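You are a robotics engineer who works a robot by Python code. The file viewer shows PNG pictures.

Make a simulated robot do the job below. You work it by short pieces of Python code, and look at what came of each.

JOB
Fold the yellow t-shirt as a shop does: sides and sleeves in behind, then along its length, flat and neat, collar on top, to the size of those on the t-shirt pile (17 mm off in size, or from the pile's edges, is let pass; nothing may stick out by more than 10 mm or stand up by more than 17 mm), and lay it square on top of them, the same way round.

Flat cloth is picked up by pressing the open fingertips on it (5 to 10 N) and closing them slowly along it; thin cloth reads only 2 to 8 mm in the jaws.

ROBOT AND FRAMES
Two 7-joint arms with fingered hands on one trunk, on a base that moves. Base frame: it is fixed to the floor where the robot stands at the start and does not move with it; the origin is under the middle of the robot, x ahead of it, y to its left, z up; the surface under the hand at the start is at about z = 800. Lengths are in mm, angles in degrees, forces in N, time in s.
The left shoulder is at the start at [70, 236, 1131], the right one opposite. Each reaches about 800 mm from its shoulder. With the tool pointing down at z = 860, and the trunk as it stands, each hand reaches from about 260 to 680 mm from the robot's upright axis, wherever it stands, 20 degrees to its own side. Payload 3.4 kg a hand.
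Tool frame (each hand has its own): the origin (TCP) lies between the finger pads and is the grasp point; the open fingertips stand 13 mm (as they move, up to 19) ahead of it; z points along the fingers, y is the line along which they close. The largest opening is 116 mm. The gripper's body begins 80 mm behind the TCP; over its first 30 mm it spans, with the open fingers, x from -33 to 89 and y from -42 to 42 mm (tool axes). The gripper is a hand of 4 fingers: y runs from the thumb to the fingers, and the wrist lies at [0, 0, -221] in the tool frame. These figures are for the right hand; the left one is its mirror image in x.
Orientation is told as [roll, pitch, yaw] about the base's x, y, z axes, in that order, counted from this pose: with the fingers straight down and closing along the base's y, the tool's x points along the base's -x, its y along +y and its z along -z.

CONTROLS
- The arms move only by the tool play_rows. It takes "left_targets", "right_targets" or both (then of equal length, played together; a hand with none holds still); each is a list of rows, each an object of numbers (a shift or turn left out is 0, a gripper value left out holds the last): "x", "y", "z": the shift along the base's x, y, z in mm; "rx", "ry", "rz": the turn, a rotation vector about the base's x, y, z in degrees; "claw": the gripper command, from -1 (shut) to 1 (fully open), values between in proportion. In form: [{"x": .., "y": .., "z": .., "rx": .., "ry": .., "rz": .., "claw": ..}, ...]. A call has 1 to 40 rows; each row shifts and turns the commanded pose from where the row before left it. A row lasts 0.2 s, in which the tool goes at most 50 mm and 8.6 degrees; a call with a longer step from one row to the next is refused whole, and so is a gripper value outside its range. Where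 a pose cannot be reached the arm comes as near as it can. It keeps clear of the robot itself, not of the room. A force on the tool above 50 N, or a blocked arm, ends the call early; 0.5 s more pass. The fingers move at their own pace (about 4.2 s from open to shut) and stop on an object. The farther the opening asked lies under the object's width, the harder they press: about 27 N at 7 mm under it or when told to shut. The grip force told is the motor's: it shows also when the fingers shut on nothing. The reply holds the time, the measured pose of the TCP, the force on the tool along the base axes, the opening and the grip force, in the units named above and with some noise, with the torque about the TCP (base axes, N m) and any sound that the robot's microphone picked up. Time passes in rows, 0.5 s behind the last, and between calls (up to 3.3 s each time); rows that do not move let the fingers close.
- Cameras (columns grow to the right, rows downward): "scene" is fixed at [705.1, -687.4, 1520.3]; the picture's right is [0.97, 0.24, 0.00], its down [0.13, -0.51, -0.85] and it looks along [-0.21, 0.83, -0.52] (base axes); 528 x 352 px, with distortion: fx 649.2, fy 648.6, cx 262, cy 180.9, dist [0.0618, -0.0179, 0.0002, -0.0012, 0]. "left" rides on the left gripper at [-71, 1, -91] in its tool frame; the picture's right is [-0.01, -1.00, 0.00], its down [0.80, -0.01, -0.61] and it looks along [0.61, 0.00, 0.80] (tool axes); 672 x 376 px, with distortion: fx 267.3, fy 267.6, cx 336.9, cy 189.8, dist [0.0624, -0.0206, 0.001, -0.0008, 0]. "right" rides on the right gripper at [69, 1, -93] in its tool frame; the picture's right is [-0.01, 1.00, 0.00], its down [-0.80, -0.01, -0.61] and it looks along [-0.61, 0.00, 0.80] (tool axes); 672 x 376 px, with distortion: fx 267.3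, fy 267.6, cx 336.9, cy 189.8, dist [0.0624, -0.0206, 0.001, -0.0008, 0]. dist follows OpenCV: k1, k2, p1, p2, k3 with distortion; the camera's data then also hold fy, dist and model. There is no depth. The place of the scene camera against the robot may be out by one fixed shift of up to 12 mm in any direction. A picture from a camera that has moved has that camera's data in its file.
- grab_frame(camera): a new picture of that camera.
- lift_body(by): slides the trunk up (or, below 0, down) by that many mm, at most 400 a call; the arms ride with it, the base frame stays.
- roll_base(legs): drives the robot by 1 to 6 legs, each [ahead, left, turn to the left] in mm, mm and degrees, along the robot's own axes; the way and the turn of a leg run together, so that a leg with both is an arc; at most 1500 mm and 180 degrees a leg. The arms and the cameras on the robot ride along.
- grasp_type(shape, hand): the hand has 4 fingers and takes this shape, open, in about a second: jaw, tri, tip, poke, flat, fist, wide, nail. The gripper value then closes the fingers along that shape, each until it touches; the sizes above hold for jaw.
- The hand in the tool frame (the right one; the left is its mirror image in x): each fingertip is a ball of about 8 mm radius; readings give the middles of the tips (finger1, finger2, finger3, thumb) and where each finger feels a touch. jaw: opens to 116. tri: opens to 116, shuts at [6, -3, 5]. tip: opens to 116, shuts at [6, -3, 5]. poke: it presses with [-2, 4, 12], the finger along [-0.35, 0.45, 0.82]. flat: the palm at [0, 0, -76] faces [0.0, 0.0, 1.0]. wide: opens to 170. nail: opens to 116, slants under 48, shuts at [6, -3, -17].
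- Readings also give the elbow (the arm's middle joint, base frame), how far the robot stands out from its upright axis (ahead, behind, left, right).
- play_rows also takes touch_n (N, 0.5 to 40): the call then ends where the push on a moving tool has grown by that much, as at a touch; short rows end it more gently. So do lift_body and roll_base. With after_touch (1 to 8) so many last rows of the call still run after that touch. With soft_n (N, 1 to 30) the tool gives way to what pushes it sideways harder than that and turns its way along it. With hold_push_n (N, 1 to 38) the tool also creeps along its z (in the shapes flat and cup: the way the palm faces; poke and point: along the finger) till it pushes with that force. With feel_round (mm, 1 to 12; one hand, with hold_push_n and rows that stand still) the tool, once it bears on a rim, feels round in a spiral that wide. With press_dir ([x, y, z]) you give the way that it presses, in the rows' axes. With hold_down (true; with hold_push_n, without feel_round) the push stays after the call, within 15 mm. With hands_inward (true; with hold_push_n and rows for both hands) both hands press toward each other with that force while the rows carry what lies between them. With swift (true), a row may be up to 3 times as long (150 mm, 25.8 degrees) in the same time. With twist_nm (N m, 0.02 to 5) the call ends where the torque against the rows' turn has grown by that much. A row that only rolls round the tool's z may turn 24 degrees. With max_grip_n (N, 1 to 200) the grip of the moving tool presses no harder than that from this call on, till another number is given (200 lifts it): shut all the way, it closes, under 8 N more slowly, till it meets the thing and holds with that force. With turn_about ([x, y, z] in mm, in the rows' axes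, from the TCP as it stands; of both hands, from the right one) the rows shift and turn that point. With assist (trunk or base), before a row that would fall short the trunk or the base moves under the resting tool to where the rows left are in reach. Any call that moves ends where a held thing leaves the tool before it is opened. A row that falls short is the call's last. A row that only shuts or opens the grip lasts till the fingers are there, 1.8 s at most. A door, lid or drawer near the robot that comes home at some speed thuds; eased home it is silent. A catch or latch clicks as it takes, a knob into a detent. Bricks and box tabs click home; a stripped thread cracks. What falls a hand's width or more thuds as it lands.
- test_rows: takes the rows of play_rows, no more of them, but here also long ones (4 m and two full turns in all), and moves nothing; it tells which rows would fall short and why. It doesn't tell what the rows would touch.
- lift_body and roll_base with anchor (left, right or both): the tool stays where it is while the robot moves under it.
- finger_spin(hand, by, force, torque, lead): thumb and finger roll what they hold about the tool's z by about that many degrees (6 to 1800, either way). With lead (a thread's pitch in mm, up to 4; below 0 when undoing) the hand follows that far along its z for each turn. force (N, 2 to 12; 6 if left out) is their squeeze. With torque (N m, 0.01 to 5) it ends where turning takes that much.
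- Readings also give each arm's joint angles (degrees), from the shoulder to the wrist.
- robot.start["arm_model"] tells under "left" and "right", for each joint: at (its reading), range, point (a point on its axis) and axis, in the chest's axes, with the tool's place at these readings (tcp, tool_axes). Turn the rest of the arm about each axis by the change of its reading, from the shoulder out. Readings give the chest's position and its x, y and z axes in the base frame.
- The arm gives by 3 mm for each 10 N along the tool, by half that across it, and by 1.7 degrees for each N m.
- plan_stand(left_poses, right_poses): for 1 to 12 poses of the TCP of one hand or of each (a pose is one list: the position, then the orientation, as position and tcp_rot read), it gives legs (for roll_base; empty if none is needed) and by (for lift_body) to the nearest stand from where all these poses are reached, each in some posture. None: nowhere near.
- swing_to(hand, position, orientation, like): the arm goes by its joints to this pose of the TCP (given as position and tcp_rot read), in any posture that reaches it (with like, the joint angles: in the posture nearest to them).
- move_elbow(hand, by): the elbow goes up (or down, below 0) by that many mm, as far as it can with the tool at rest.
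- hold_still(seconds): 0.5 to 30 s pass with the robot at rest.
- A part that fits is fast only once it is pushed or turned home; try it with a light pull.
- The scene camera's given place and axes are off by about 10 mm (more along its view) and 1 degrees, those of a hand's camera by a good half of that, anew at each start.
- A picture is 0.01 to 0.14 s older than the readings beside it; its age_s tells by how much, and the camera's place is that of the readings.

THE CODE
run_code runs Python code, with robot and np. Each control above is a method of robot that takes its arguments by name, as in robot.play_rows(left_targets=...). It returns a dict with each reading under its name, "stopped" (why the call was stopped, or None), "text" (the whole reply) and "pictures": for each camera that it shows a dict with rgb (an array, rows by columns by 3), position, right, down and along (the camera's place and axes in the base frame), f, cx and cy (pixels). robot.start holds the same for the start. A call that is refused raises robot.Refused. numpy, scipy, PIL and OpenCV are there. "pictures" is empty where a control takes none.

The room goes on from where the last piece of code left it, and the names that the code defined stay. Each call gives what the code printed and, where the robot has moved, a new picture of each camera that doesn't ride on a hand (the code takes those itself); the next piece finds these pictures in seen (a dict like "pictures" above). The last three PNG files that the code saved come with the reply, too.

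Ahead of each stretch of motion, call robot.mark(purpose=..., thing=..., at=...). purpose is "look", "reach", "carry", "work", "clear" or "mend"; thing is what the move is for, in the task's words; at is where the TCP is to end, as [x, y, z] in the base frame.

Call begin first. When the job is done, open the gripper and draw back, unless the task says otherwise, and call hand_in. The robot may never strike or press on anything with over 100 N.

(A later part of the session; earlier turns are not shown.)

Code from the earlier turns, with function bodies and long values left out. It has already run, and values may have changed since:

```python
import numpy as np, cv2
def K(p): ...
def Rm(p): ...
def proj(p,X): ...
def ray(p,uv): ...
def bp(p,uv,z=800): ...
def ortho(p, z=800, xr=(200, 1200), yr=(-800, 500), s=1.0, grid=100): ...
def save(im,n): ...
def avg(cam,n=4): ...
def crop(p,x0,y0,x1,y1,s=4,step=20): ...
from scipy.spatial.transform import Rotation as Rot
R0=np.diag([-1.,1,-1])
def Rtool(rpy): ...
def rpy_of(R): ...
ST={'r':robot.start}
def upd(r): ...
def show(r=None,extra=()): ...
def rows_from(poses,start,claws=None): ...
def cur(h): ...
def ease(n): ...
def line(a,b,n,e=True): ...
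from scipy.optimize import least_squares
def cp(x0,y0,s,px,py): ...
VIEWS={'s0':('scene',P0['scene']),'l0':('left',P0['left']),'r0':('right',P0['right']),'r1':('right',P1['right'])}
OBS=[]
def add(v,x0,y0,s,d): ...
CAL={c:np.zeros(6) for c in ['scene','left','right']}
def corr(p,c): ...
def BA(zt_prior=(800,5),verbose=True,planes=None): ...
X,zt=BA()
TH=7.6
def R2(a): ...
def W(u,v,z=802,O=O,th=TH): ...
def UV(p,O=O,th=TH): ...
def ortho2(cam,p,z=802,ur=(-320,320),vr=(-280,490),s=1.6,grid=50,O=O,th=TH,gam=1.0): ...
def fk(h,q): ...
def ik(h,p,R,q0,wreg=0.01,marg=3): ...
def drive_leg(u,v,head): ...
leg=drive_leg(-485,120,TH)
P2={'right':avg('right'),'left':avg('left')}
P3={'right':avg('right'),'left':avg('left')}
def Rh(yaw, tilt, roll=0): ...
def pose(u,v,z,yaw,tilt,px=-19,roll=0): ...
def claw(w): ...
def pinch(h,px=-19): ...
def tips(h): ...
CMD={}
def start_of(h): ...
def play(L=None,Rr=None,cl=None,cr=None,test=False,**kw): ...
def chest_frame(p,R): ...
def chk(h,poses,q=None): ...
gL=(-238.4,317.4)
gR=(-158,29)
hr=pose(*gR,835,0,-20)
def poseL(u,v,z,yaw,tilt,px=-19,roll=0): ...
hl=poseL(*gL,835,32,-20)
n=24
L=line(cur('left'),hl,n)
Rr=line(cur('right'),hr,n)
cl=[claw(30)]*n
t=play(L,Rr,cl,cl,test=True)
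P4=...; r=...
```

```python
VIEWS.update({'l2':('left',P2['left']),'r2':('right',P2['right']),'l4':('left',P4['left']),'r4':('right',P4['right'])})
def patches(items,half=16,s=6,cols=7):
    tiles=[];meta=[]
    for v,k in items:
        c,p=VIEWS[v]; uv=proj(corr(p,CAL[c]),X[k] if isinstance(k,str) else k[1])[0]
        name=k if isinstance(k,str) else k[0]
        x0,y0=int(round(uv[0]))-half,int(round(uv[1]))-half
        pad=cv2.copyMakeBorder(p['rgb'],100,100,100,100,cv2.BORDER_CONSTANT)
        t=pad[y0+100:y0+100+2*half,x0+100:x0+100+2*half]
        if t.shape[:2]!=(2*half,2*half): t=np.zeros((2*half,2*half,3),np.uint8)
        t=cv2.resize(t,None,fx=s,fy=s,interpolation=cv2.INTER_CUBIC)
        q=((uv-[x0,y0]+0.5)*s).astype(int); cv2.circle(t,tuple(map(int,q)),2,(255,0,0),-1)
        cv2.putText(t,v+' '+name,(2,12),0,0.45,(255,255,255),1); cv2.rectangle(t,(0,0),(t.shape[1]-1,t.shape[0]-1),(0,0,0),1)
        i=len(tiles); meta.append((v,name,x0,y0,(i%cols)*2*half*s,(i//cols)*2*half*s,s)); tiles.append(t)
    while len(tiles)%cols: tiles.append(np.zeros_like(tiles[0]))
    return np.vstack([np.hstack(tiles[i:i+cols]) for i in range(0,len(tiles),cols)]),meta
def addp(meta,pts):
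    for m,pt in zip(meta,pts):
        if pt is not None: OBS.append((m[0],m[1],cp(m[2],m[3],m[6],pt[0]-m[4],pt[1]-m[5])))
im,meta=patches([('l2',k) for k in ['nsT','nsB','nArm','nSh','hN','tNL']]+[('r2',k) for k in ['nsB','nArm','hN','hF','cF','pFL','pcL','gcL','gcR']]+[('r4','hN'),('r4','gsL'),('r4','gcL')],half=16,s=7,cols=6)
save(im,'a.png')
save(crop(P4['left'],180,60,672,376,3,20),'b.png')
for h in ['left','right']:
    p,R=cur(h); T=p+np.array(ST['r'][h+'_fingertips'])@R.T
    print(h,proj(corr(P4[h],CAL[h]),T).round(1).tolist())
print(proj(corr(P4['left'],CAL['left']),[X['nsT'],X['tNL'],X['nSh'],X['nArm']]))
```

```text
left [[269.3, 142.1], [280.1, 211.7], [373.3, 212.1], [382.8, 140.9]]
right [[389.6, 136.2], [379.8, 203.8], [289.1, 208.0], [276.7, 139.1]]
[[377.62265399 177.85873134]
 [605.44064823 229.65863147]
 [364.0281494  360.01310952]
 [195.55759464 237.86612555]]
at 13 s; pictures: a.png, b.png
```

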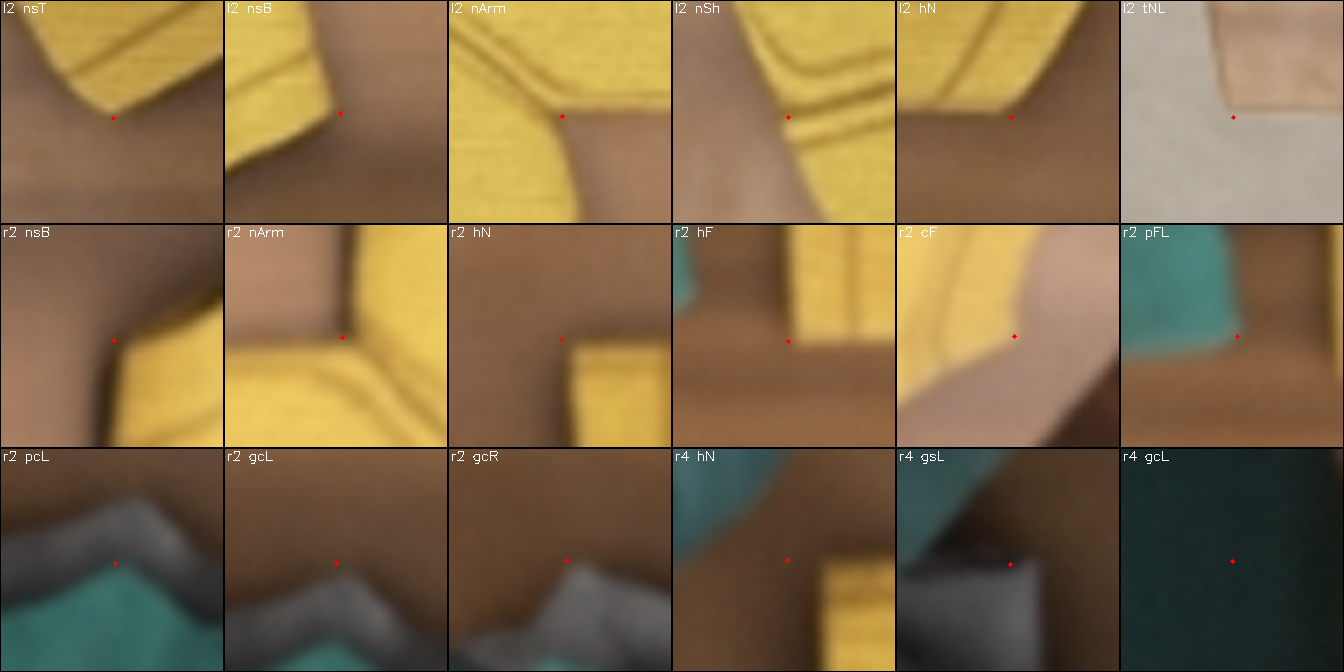

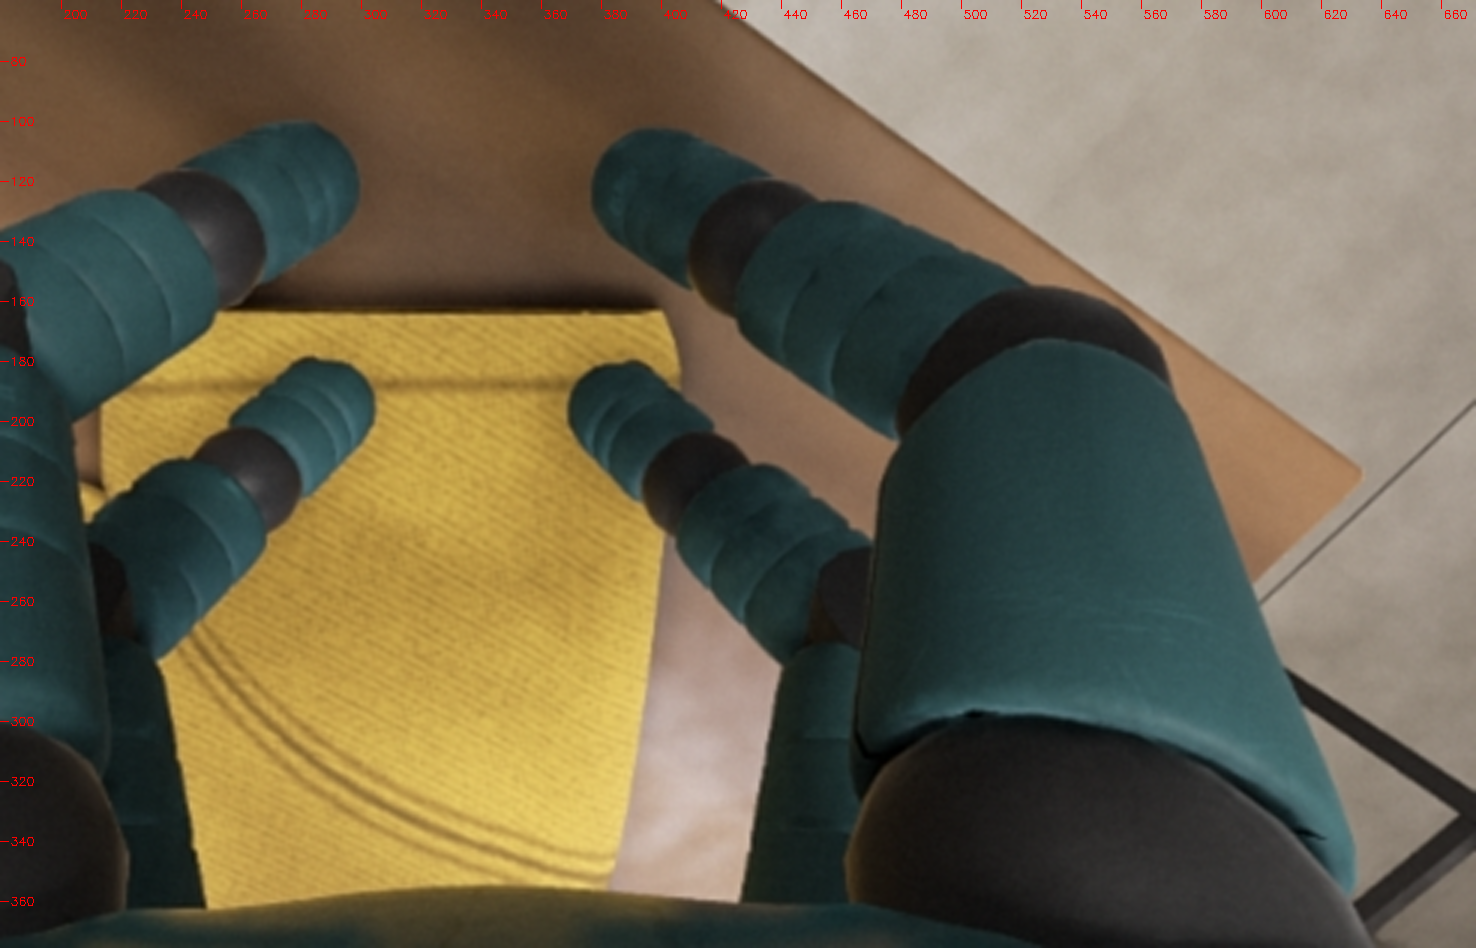

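```python
addp(meta,[(113,116),(335,112),(559,110),(783,121),(1008,112),(1229,108),(122,344),(352,343),(572,343),(793,346),(1016,341),(1243,345),(122,562),(345,569),(574,561),(823,561),(1040,556),None])
add('l4',180,60,3,dict(nsT=(664,311),tNL=(1364,472),nArm=(104,489),nSh=(614,872)))
TIPOBS=[]
for h,v,uvs in [('left','l4',[cp(180,60,3,*q) for q in [(300,182),(326,408),(617,410),(650,188)]]),('right','r4',[(382.6,149),(375.8,214),(281.4,215.8),(269,150)])]:
    p,R=cur(h); T=p+np.array(ST['r'][h+'_fingertips'])@R.T
    for t,uv in zip(T,uvs): TIPOBS.append((v,t,np.array(uv)))
def BA(zt_prior=(800,5)):
    names=sorted({k for v,k,uv in OBS})
    X0=[X[k] if k in X else bp(VIEWS[[o for o in OBS if o[1]==k][-1][0]][1],[o for o in OBS if o[1]==k][-1][2],805)[0] for k in names]
    cams=['scene','left','right']; vn=[v for v in VIEWS if v[0]!='s']
    n0=19+6*len(vn)
    def res(x):
        C={c:x[6*i:6*i+6] for i,c in enumerate(cams)}; zt=x[18]; XX=dict(zip(names,x[n0:].reshape(-1,3)))
        D=dict(zip(vn,x[19:n0].reshape(-1,6)))
        V={v:corr(p,C[c]+D.get(v,0)) for v,(c,p) in VIEWS.items()}
        V0={v:corr(p,C[c]) for v,(c,p) in VIEWS.items()}
        out=[]
        for v,k,uv in OBS: out+=list((proj(V[v],XX[k])[0]-uv)/0.6)
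        for v,t,uv in TIPOBS: out+=list((proj(V0[v],t)[0]-uv)/2.0)
        out+=list(C['scene']/[10,10,15,1,1,1])+list(C['left']/[5,5,7,.7,.7,.7])+list(C['right']/[5,5,7,.7,.7,.7])
        for v in vn: out+=list(D[v]/[.8,.8,.8,.12,.12,.12])
        out.append((zt-zt_prior[0])/zt_prior[1])
        for k in names:
            if k[0]=='t': out.append((XX[k][2]-zt)/0.3)
            elif k[0] in 'nfch': out.append((XX[k][2]-zt-3)/2)
        return np.array(out)
    x0=np.r_[np.concatenate([CAL[c] for c in cams]),800,np.zeros(6*len(vn)),np.ravel(X0)]
    s=least_squares(res,x0,loss='soft_l1',f_scale=2)
    for i,c in enumerate(cams): CAL[c]=s.x[6*i:6*i+6]
    print({c:CAL[c].round(2).tolist() for c in cams},'zt',s.x[18].round(1))
    print(dict(zip(vn,s.x[19:n0].reshape(-1,6).round(1).tolist())))
    R_=res(s.x); rr=R_[:2*len(OBS)].reshape(-1,2)*0.6
    print('rms',np.sqrt((rr**2).mean()),[(o[0],o[1],r.round(1).tolist()) for o,r in zip(OBS,rr) if abs(r).max()>1])
    print('tips',(R_[2*len(OBS):2*len(OBS)+2*len(TIPOBS)]*2).round(1))
    return dict(zip(names,s.x[n0:].reshape(-1,3))),s.x[18]
X,zt=BA()
for k in X: print(k,UV(X[k]).round(1).tolist(),end='; ')
save(np.hstack([ortho2('left',P4['left'],803,(-300,-50),(220,420),3,20),ortho2('right',P4['right'],803,(-220,30),(-70,130),3,20)]),'b.png')
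```

```text
{'scene': [1.66, 7.44, 29.03, 0.61, -0.43, 0.14], 'left': [-1.21, 10.12, 3.35, 0.06, -0.38, 0.25], 'right': [3.94, -2.83, -0.55, 0.12, -0.2, -0.36]} zt 797.9
{'l0': [0.2, -0.0, 0.1, 0.0, -0.0, -0.0], 'r0': [-0.0, 0.1, -0.5, -0.0, 0.0, -0.1], 'r1': [-0.0, 0.2, -0.0, 0.0, 0.0, 0.0], 'l2': [0.1, -0.1, -0.2, -0.0, -0.0, 0.0], 'r2': [0.1, -0.1, 0.4, -0.0, -0.0, -0.0], 'l4': [0.1, -0.1, 0.1, -0.0, -0.0, 0.0], 'r4': [0.0, 0.0, -0.1, 0.0, -0.0, 0.0]}
rms 0.22606465556778663 []
tips [-0.1  0.9  0.2  0.9 -1.5  1.2 -0.  -1.7 -0.4 -1.1 -2.5 -0.9  1.5  1.4
  1.   0.2]
cF [45.4, 460.0, 801.2]; cN [-61.2, 460.4, 800.4]; fArm [161.6, 271.7, 800.9]; fSh [134.0, 419.9, 800.9]; fsB [198.5, 259.7, 800.9]; fsT [253.3, 347.3, 800.9]; gcL [-113.1, -61.7, 808.6]; gcR [-113.6, -161.9, 806.5]; gsL [-91.4, -19.2, 800.7]; hF [161.3, 8.5, 801.5]; hN [-172.0, 6.8, 801.3]; nArm [-174.4, 269.3, 801.2]; nSh [-148.9, 416.8, 801.4]; nsB [-210.6, 253.1, 802.9]; nsT [-267.7, 344.2, 801.7]; pFL [101.7, -12.4, 837.4]; pFR [108.3, -184.7, 836.6]; pNeck [-53.7, -116.4, 835.2]; pcL [-107.9, -61.3, 826.4]; pcR [-105.3, -161.4, 827.0]; psR [-79.0, -197.7, 835.2]; tFL [301.5, 491.7, 797.8]; tFR [295.8, -259.6, 797.9]; tNL [-317.2, 487.1, 797.8]; tNR [-312.8, -260.3, 797.8];
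at 13 s; pictures: b.png
```

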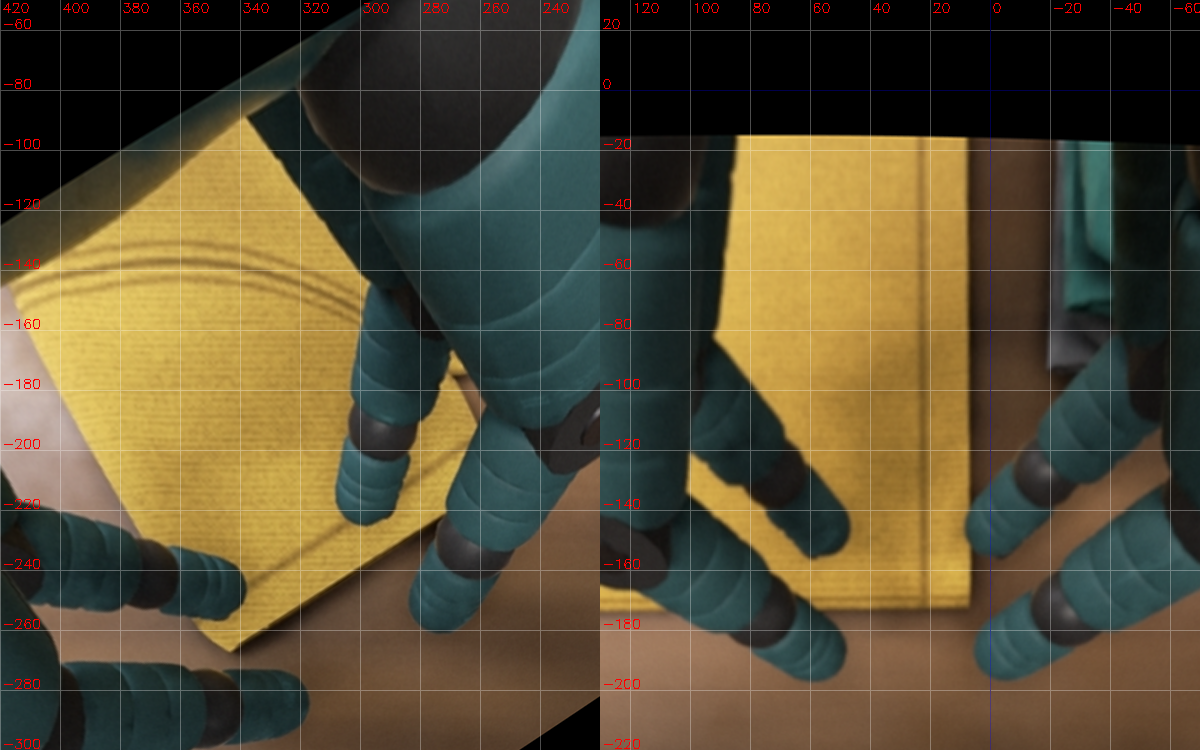

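```python
O=W(-5.35,7.65)[:2]; TH=7.9
W.__defaults__=(802,O,TH); UV.__defaults__=(O,TH)
d=list(ortho2.__defaults__); d[5]=O; d[6]=TH; ortho2.__defaults__=tuple(d)
for k in ['nsT','nsB','hN','hF','fsT','fsB','cN','cF','pFL','pFR','pcL','pcR']: print(k,UV(X[k]).round(1).tolist(),end='; ')
print()
gL=(-237.2,317.6); gR=(-157.5,29.5)
L=line(start_of('left'),poseL(*gL,815,32,-20),4); Rr=line(start_of('right'),pose(*gR,815,0,-20),4)
t=play(L,Rr,test=True)
if t.startswith('every row'):
    robot.mark(purpose='reach',thing='yellow t-shirt: near cuff and near hem corner',at=pose(*gR,809,0,-20)[0].round().tolist())
    r=play(L,Rr); show()
    r=play([L[-1]]*6,[Rr[-1]]*6,hold_push_n=6,press_dir=[0,0,-1]); print(r['text'])
    print(tips('left').round(1),tips('right').round(1))
def handpics(name='a.png',s=1.6,n=2):
    Q={'right':avg('right',n),'left':avg('left',n)}
    save(cv2.resize(np.vstack([Q['right']['rgb'],Q['left']['rgb']]),None,fx=s,fy=s,interpolation=cv2.INTER_CUBIC),name)
    return Q
Q=handpics()
```

```text
nsT [-260.6, 337.9, 801.7]; nsB [-204.0, 246.5, 802.9]; hN [-166.7, -0.0, 801.3]; hF [166.7, 0.0, 801.5]; fsT [260.4, 338.3, 800.9]; fsB [205.2, 251.0, 800.9]; cN [-53.5, 453.0, 800.4]; cF [53.1, 452.1, 801.2]; pFL [107.0, -20.6, 837.4]; pFR [112.6, -192.9, 836.6]; pcL [-103.0, -68.4, 826.4]; pcR [-100.9, -168.6, 827.0]; 
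every row is in reach
left fingertips at the last pose, as now bent (base frame): [[353.0, 194.0, 828.0], [381.0, 217.0, 815.0], [351.0, 253.0, 815.0], [324.0, 230.0, 828.0]]
right fingertips at the last pose, as now bent (base frame): [[447.0, -21.0, 827.0], [482.0, -16.0, 814.0], [489.0, -61.0, 814.0], [453.0, -66.0, 827.0]]
t 14.7 stopped None base [158.2, -1.2, 7.9] chest [159.2, -2.0, 1129.7]
  left [354.4, 225.5, 826.4] [0.1, -20.1, -140.4] F [0.4, 0.1, 0.0] w 29.8 g 0.1 q [99.2, 77.1, -123.3, 143.1, 92.1, -71.5, 3.6]
  right [469.9, -40.9, 826.1] [-0.2, 20.0, 7.5] F [1.5, -0.1, -0.6] w 28.7 g 0.1 q [99.5, 30.4, -117.2, 115.2, 109.0, -70.1, -14.4]
time_s: 16.3
left_position: [354.0, 225.2, 820.9]
left_tcp_rot: [0.0, -19.9, -140.4]
left_contact_force: [0.0, 0.3, 5.7]
left_mean force: [0.19, 0.84, 2.93]
left_moment: [0.02, -0.09, 0.02]
left_gripper_width: 30.3
left_finger_force: 0.0
left_shape: jaw
left_fingertips: [[-18.9, 22.8, 4.4], [19.1, 23.0, 4.9], [18.8, -23.2, 4.2], [-19.5, -22.7, 5.2]]
left_joint angles: [98.3, 76.4, -123.7, 142.6, 91.0, -70.7, 3.8]
left_elbow: [247.0, 510.0, 1127.0]
right_position: [469.7, -40.7, 820.7]
right_tcp_rot: [-0.2, 19.8, 7.6]
right_contact_force: [0.7, -0.3, 7.0]
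right_mean force: [1.39, 0.01, 3.52]
right_moment: [-0.04, 0.15, 0.0]
right_gripper_width: 29.4
right_finger_force: 0.0
right_shape: jaw
right_fingertips: [[18.5, 23.0, 4.9], [-18.9, 23.6, 4.3], [-18.8, -22.6, 4.3], [18.5, -22.8, 4.2]]
right_joint angles: [98.8, 30.1, -117.5, 114.8, 108.2, -69.6, -14.4]
right_elbow: [520.0, -308.0, 1155.0]
left joints allow a turn about the tool's z of: [170.0, -160.0]
right joints allow a turn about the tool's z of: [210.0, -160.0]
trunk travel left (down, up): [-638.0, 302.0]
robot x, y, heading: [158.2, -1.2, 7.9]
stands out: [430.0, 260.0, 560.0, 420.0]
chest position: [158.2, -2.3, 1129.7]
chest axes: [[0.9907, 0.136, -0.0011], [-0.136, 0.9907, -0.0006], [0.0011, 0.0007, 1.0]]
[[-256.   279.5  823.2]
 [-225.7  298.   809.8]
 [-250.   337.3  810.6]
 [-280.6  317.8  822.6]] [[-192.5   52.8  822.3]
 [-157.1   53.3  810.2]
 [-157.4    7.1  810.4]
 [-192.5    7.   823.1]]
at 16 s; pictures: scene, a.png
```

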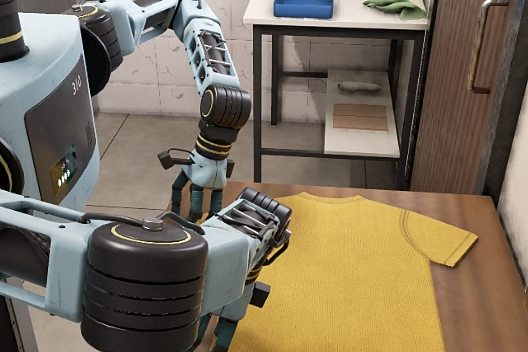

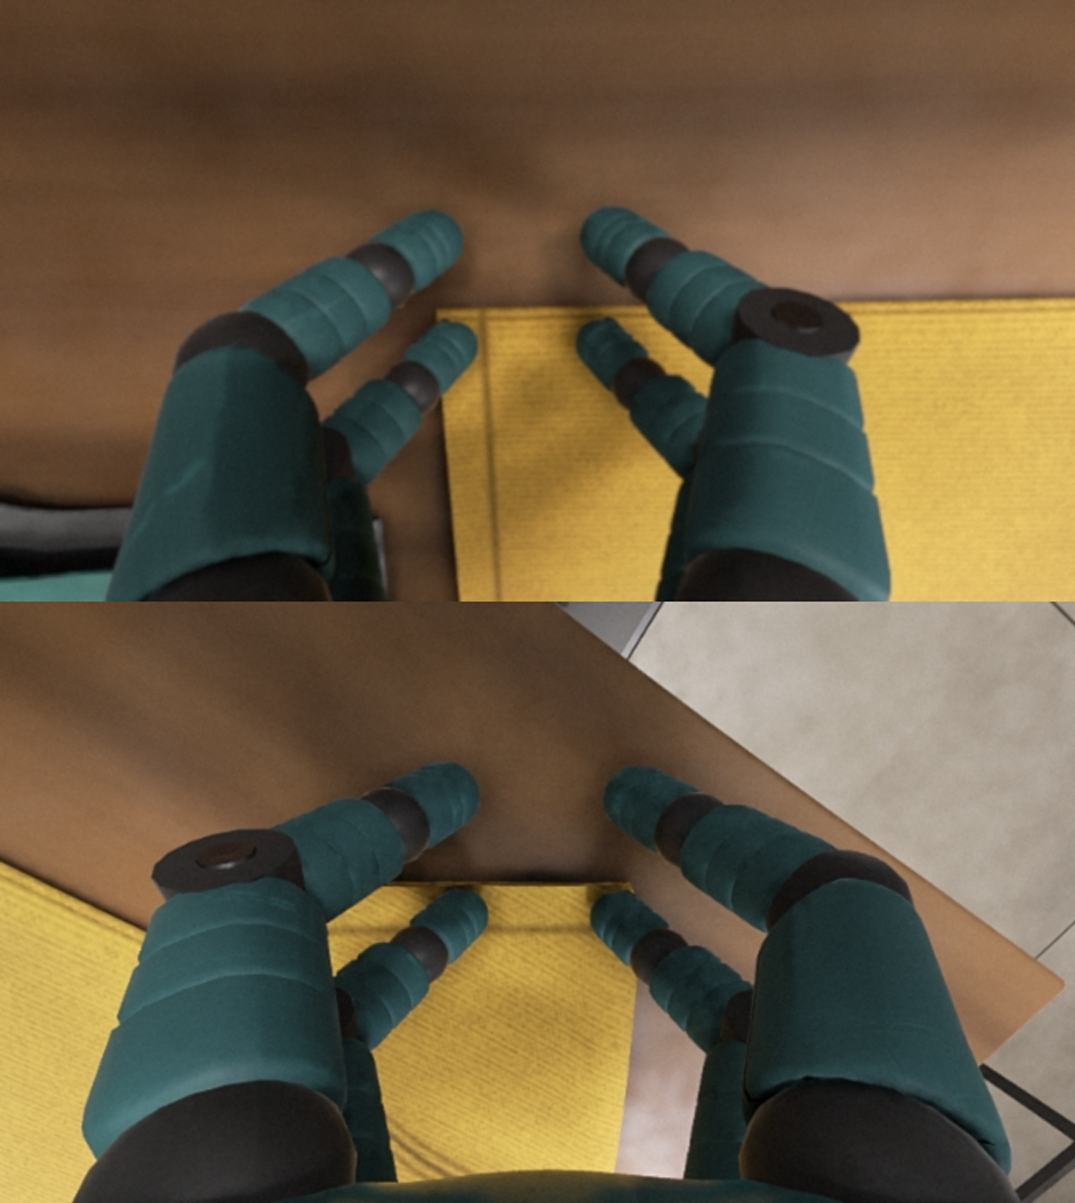

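```python
def dW(du,dv,dz=0):
    d=R2(TH)@[du,dv]; return dict(x=float(d[0]),y=float(d[1]),z=float(dz))
ws=[25,20,15,10,5,0,0,0,0]
rl=[dict(claw=claw(w)) for w in ws]
rr=[dict(claw=claw(w),**(dW(0,2.4) if i<5 else {})) for i,w in enumerate(ws)]
robot.mark(purpose='reach',thing='yellow t-shirt: pinch near cuff and near hem corner',at=pose(-157.5,41.5,810,0,-20)[0].round().tolist())
r=upd(robot.play_rows(left_targets=rl,right_targets=rr,hold_push_n=6,press_dir=[0,0,-1])); CMD.clear()
print(r['text']); print(tips('left').round(1),tips('right').round(1))
Q=handpics()
```

```text
time_s: 19.2
left_position: [354.5, 225.4, 819.7]
left_tcp_rot: [0.1, -19.9, -140.0]
left_contact_force: [1.0, -0.4, 1.5]
left_mean force: [0.81, -0.02, 4.12]
left_moment: [-0.06, 0.1, -0.04]
left_gripper_width: 0.0
left_finger_force: 27.4
left_shape: jaw
left_fingertips: [[-18.7, 5.4, 5.5], [19.0, 7.6, 1.4], [18.4, -7.0, 1.8], [-18.3, -3.8, 5.3]]
left_joint angles: [98.1, 76.7, -123.8, 142.6, 90.7, -70.5, 4.0]
left_elbow: [245.0, 510.0, 1126.0]
right_position: [467.8, -28.6, 819.0]
right_tcp_rot: [-0.3, 19.9, 7.6]
right_contact_force: [1.7, -0.9, 3.2]
right_mean force: [1.65, -0.71, 4.06]
right_moment: [0.02, 0.19, -0.06]
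right_gripper_width: 0.0
right_finger_force: 27.3
right_shape: jaw
right_fingertips: [[19.1, 4.9, 6.6], [-19.8, 7.2, 2.3], [-19.1, -8.4, 1.3], [19.1, -4.5, 4.5]]
right_joint angles: [97.9, 27.7, -116.7, 113.4, 108.4, -69.5, -13.2]
right_elbow: [524.0, -296.0, 1152.0]
left joints allow a turn about the tool's z of: [170.0, -160.0]
right joints allow a turn about the tool's z of: [210.0, -160.0]
trunk travel left (down, up): [-638.0, 302.0]
robot x, y, heading: [158.2, -1.2, 7.9]
stands out: [430.0, 260.0, 560.0, 410.0]
chest position: [158.8, -2.2, 1129.6]
chest axes: [[0.9907, 0.136, -0.0017], [-0.136, 0.9907, -0.0006], [0.0016, 0.0008, 1.0]]
[[-264.7  294.2  820.9]
 [-232.3  312.   811.9]
 [-240.7  324.   811.7]
 [-269.2  302.3  820.9]] [[-193.9   47.   819.3]
 [-155.9   49.1  810.1]
 [-156.3   33.5  811.3]
 [-193.3   37.6  821.3]]
at 19 s; pictures: scene, a.png
```

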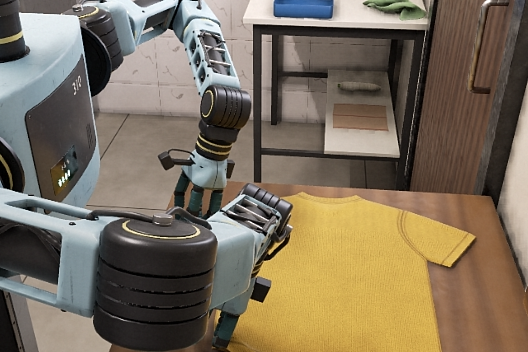

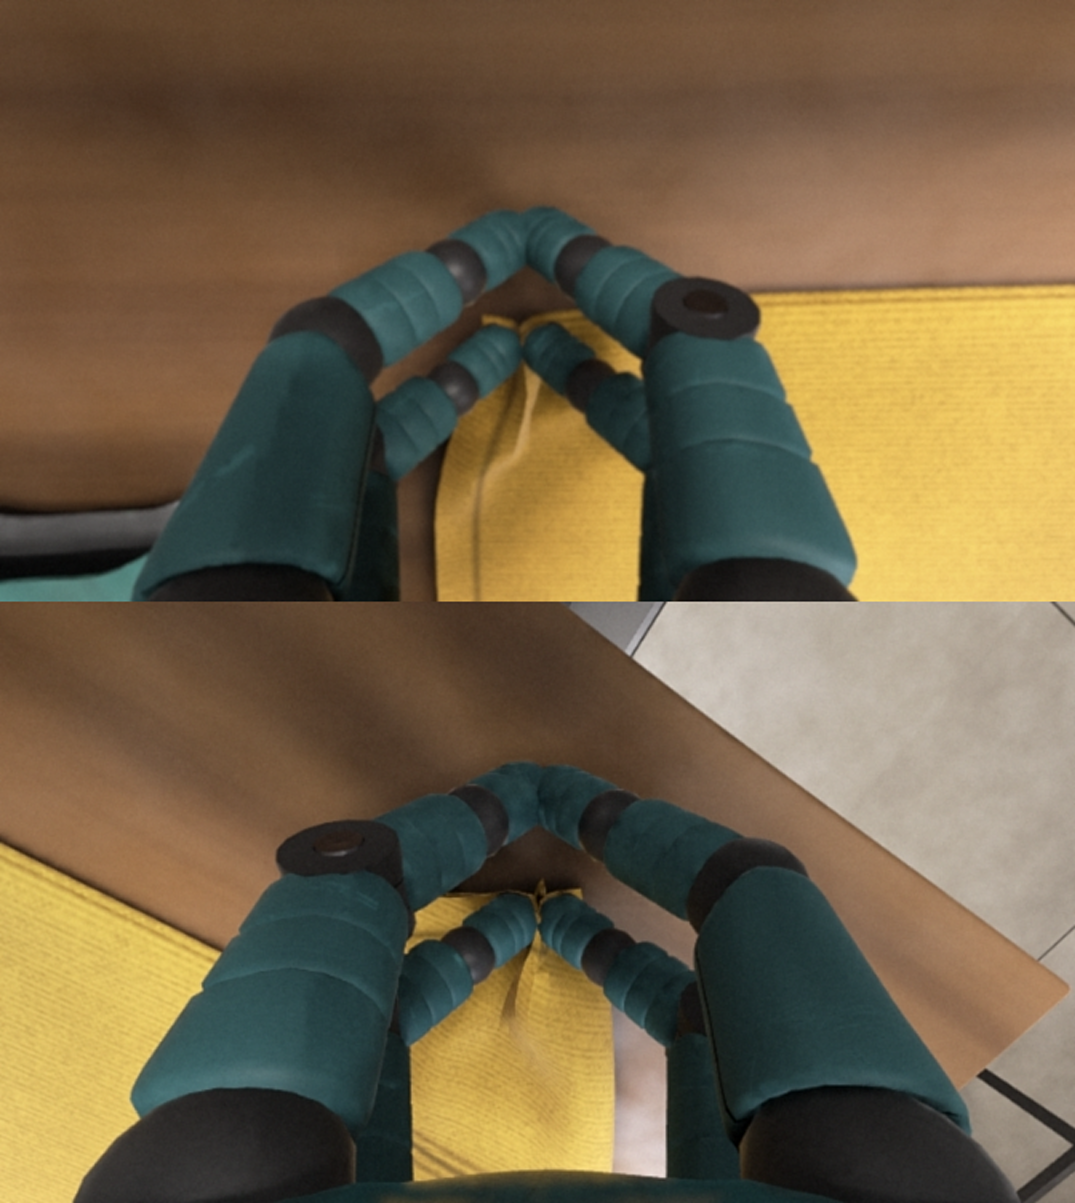

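```python
OUT=np.array([UV(X[k])[:2] for k in ['hN','nArm','nsB','nsT','nSh','cN','cF','fSh','fsT','fsB','fArm','hF']])
def draw(im,pts,ur,vr,s,col=(0,0,255),closed=True):
    q=np.array([[(vr[1]-v)*s,(ur[1]-u)*s] for u,v in pts]).round().astype(np.int32)
    cv2.polylines(im,[q],closed,col,1,cv2.LINE_AA); return im
def sc(name='b.png',z=802,ur=(-300,300),vr=(-20,490),s=2,outl=None,n=3):
    p=avg('scene',n); im=ortho2('scene',p,z,ur,vr,s)
    draw(im,OUT if outl is None else outl,ur,vr,s); save(im,name); return p
S1=sc()
```

```text
at 19 s; pictures: b.png
```

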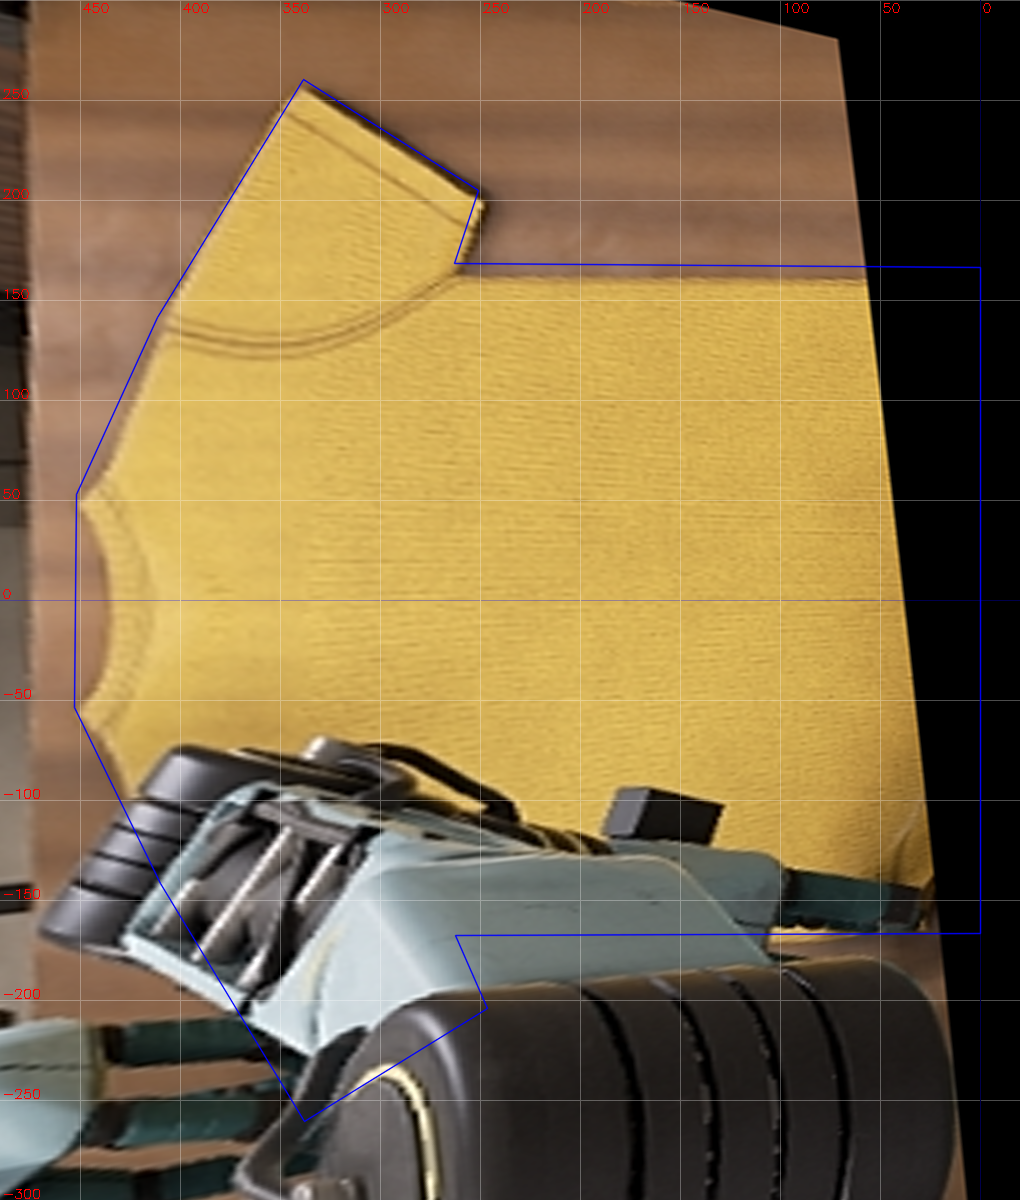

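```python
def arc(u0,u1,v0,v1,z0,z1,H,ph):
    s=(1-np.cos(ph))/2
    return u0+(u1-u0)*s, v0+(v1-v0)*s, z0+(z1-z0)*s+H*np.sin(ph)
def nearL(ph):
    t=ph/np.pi; return poseL(*arc(-237.2,48,317.6,316,809.5,822,115,ph),32-64*t,-20-5*t)
def nearR(ph):
    t=ph/np.pi; return pose(*arc(-157.5,-34.5,41.5,41.5,809.5,822,48,ph),0,-20-15*t)
phs=np.pi*0.55*ease(11)
L=[nearL(p) for p in phs]; Rr=[nearR(p) for p in phs]
t=play(L,Rr,test=True)
if t.startswith('every row'):
    robot.mark(purpose='work',thing='yellow t-shirt: fold near side and sleeve in',at=nearR(np.pi)[0].round().tolist())
    r=play(L,Rr); show(); print(pinch('left'),pinch('right'))
    Q=handpics(); S1=sc()
```

```text
every row is in reach
left fingertips at the last pose, as now bent (base frame): [[495.0, 249.0, 943.0], [531.0, 249.0, 932.0], [530.0, 264.0, 932.0], [494.0, 258.0, 944.0]]
right fingertips at the last pose, as now bent (base frame): [[520.0, -17.0, 880.0], [555.0, -10.0, 865.0], [557.0, -26.0, 865.0], [523.0, -26.0, 882.0]]
t 22.3 stopped None base [158.2, -1.2, 7.9] chest [160.4, -2.0, 1130.4]
  left [514.9, 255.6, 941.1] [0.1, -22.7, -175.4] F [0.3, 0.8, -0.5] w 0.0 g 27.3 q [106.3, 48.9, -107.0, 103.4, 116.4, -97.9, -40.7]
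  right [540.6, -19.4, 876.5] [0.2, 28.4, 8.3] F [2.1, 0.2, -1.9] w 0.0 g 26.9 q [97.9, 23.6, -109.9, 90.8, 122.7, -86.5, -30.1]
[-107.47208885  318.1464163   943.81953138] [-86.05251187  41.23016545 863.06492396]
at 22 s; pictures: scene, a.png, b.png
```

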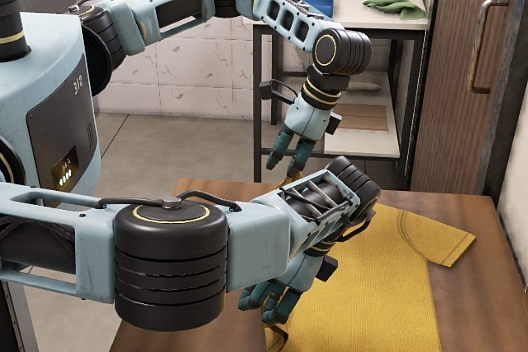

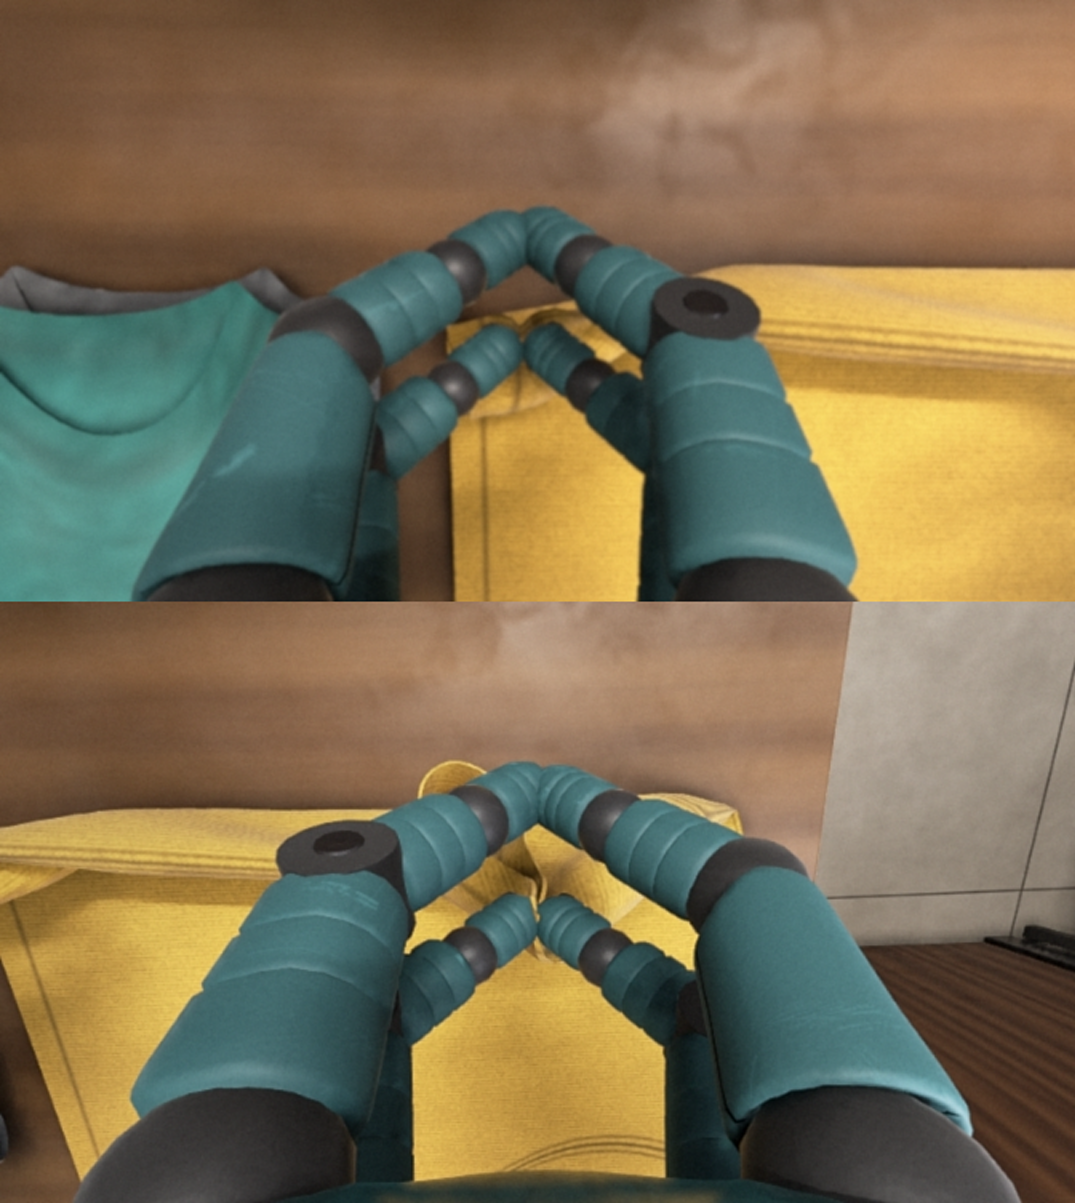

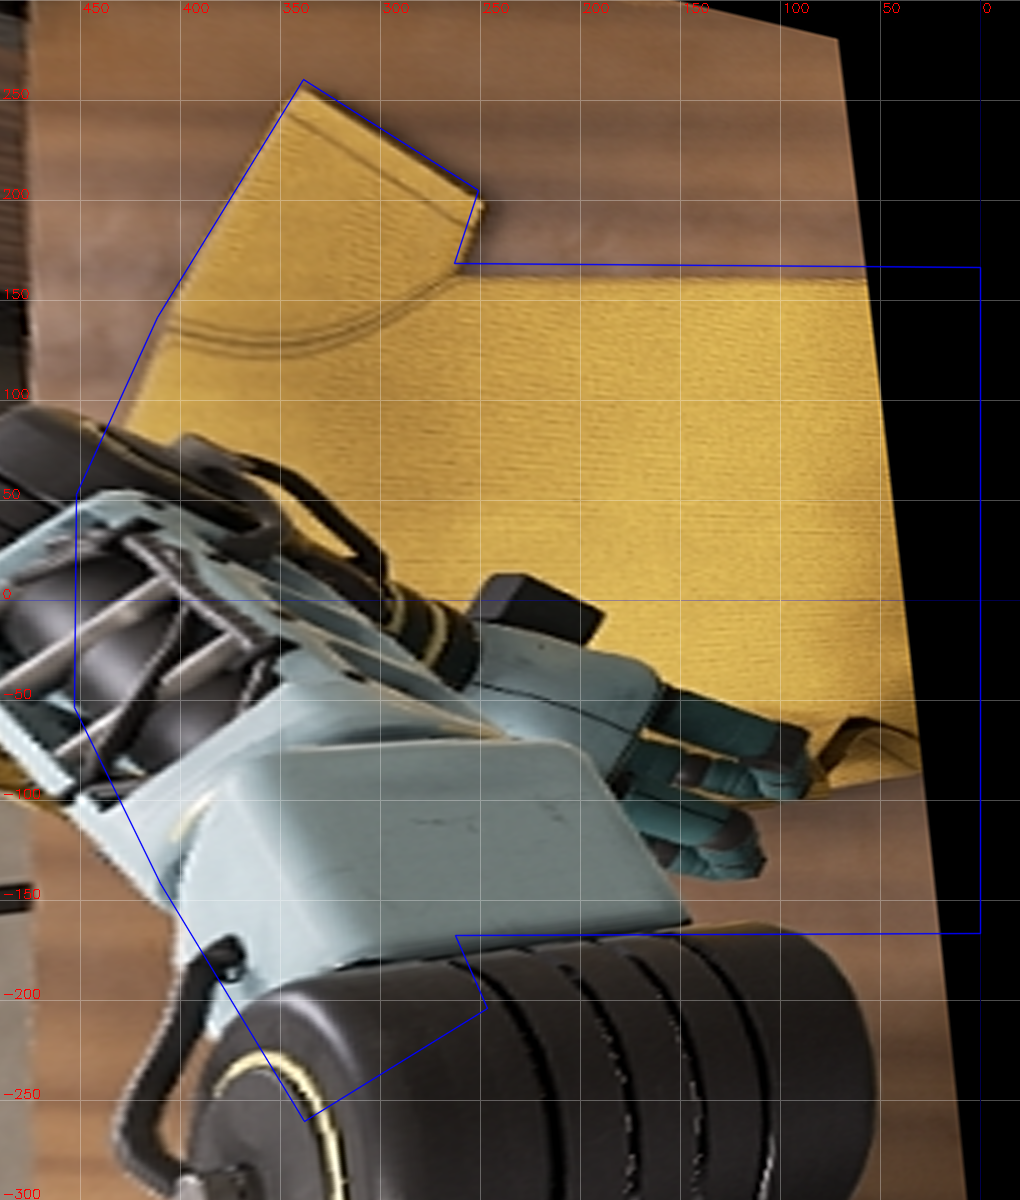

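```python
def nearR(ph):
    t=ph/np.pi; return pose(*arc(-157.5,-34.5,41.5,41.5,809.5,822,48,ph),0,-20-15*t-12*max(0,(t-0.55)/0.45))
def nearL(ph):
    t=ph/np.pi; return poseL(*arc(-237.2,48,317.6,316,809.5,822,115,ph),32-64*t,-20-5*t-5*max(0,(t-0.55)/0.45))
phs=np.pi*(0.55+0.39*ease(10))
L=[nearL(p) for p in phs]; Rr=[nearR(p) for p in phs]
t=play(L+[nearL(np.pi)],Rr+[nearR(np.pi)],test=True)
def ohand(Q,name='c.png',z=806,ur=(-150,150),vr=(-50,470),s=2,outl=None):
    ims=[ortho2(h,Q[h],z,ur,vr,s) for h in Q]
    if outl is not None:
        for im in ims: draw(im,outl,ur,vr,s)
    save(np.vstack(ims),name)
if t.startswith('every row'):
    r=play(L,Rr); show(); print(pinch('left',19),pinch('right'))
    Q=handpics(); S1=sc(); ohand(Q)
```

```text
every row is in reach
left fingertips at the last pose, as now bent (base frame): [[616.0, 281.0, 839.0], [647.0, 265.0, 824.0], [653.0, 277.0, 824.0], [620.0, 289.0, 840.0]]
right fingertips at the last pose, as now bent (base frame): [[579.0, -9.0, 848.0], [607.0, -3.0, 823.0], [609.0, -19.0, 822.0], [582.0, -18.0, 849.0]]
t 24.9 stopped None base [158.2, -1.2, 7.9] chest [161.1, -2.0, 1131.3]
  left [633.2, 276.9, 855.7] [0.0, -29.2, 159.8] F [0.1, 0.8, -0.3] w 0.0 g 27.3 q [91.5, 18.0, -111.9, 52.7, 106.6, -103.0, -85.6]
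  right [595.4, -11.9, 845.9] [0.2, 44.8, 8.1] F [3.3, 0.2, -2.2] w 0.0 g 27.5 q [84.1, 4.5, -109.1, 44.2, 127.8, -107.4, -51.2]
[ 44.53750003 315.21018549 842.06605609] [-35.11793151  41.06171008 828.96411794]
at 25 s; pictures: scene, a.png, b.png, c.png
```

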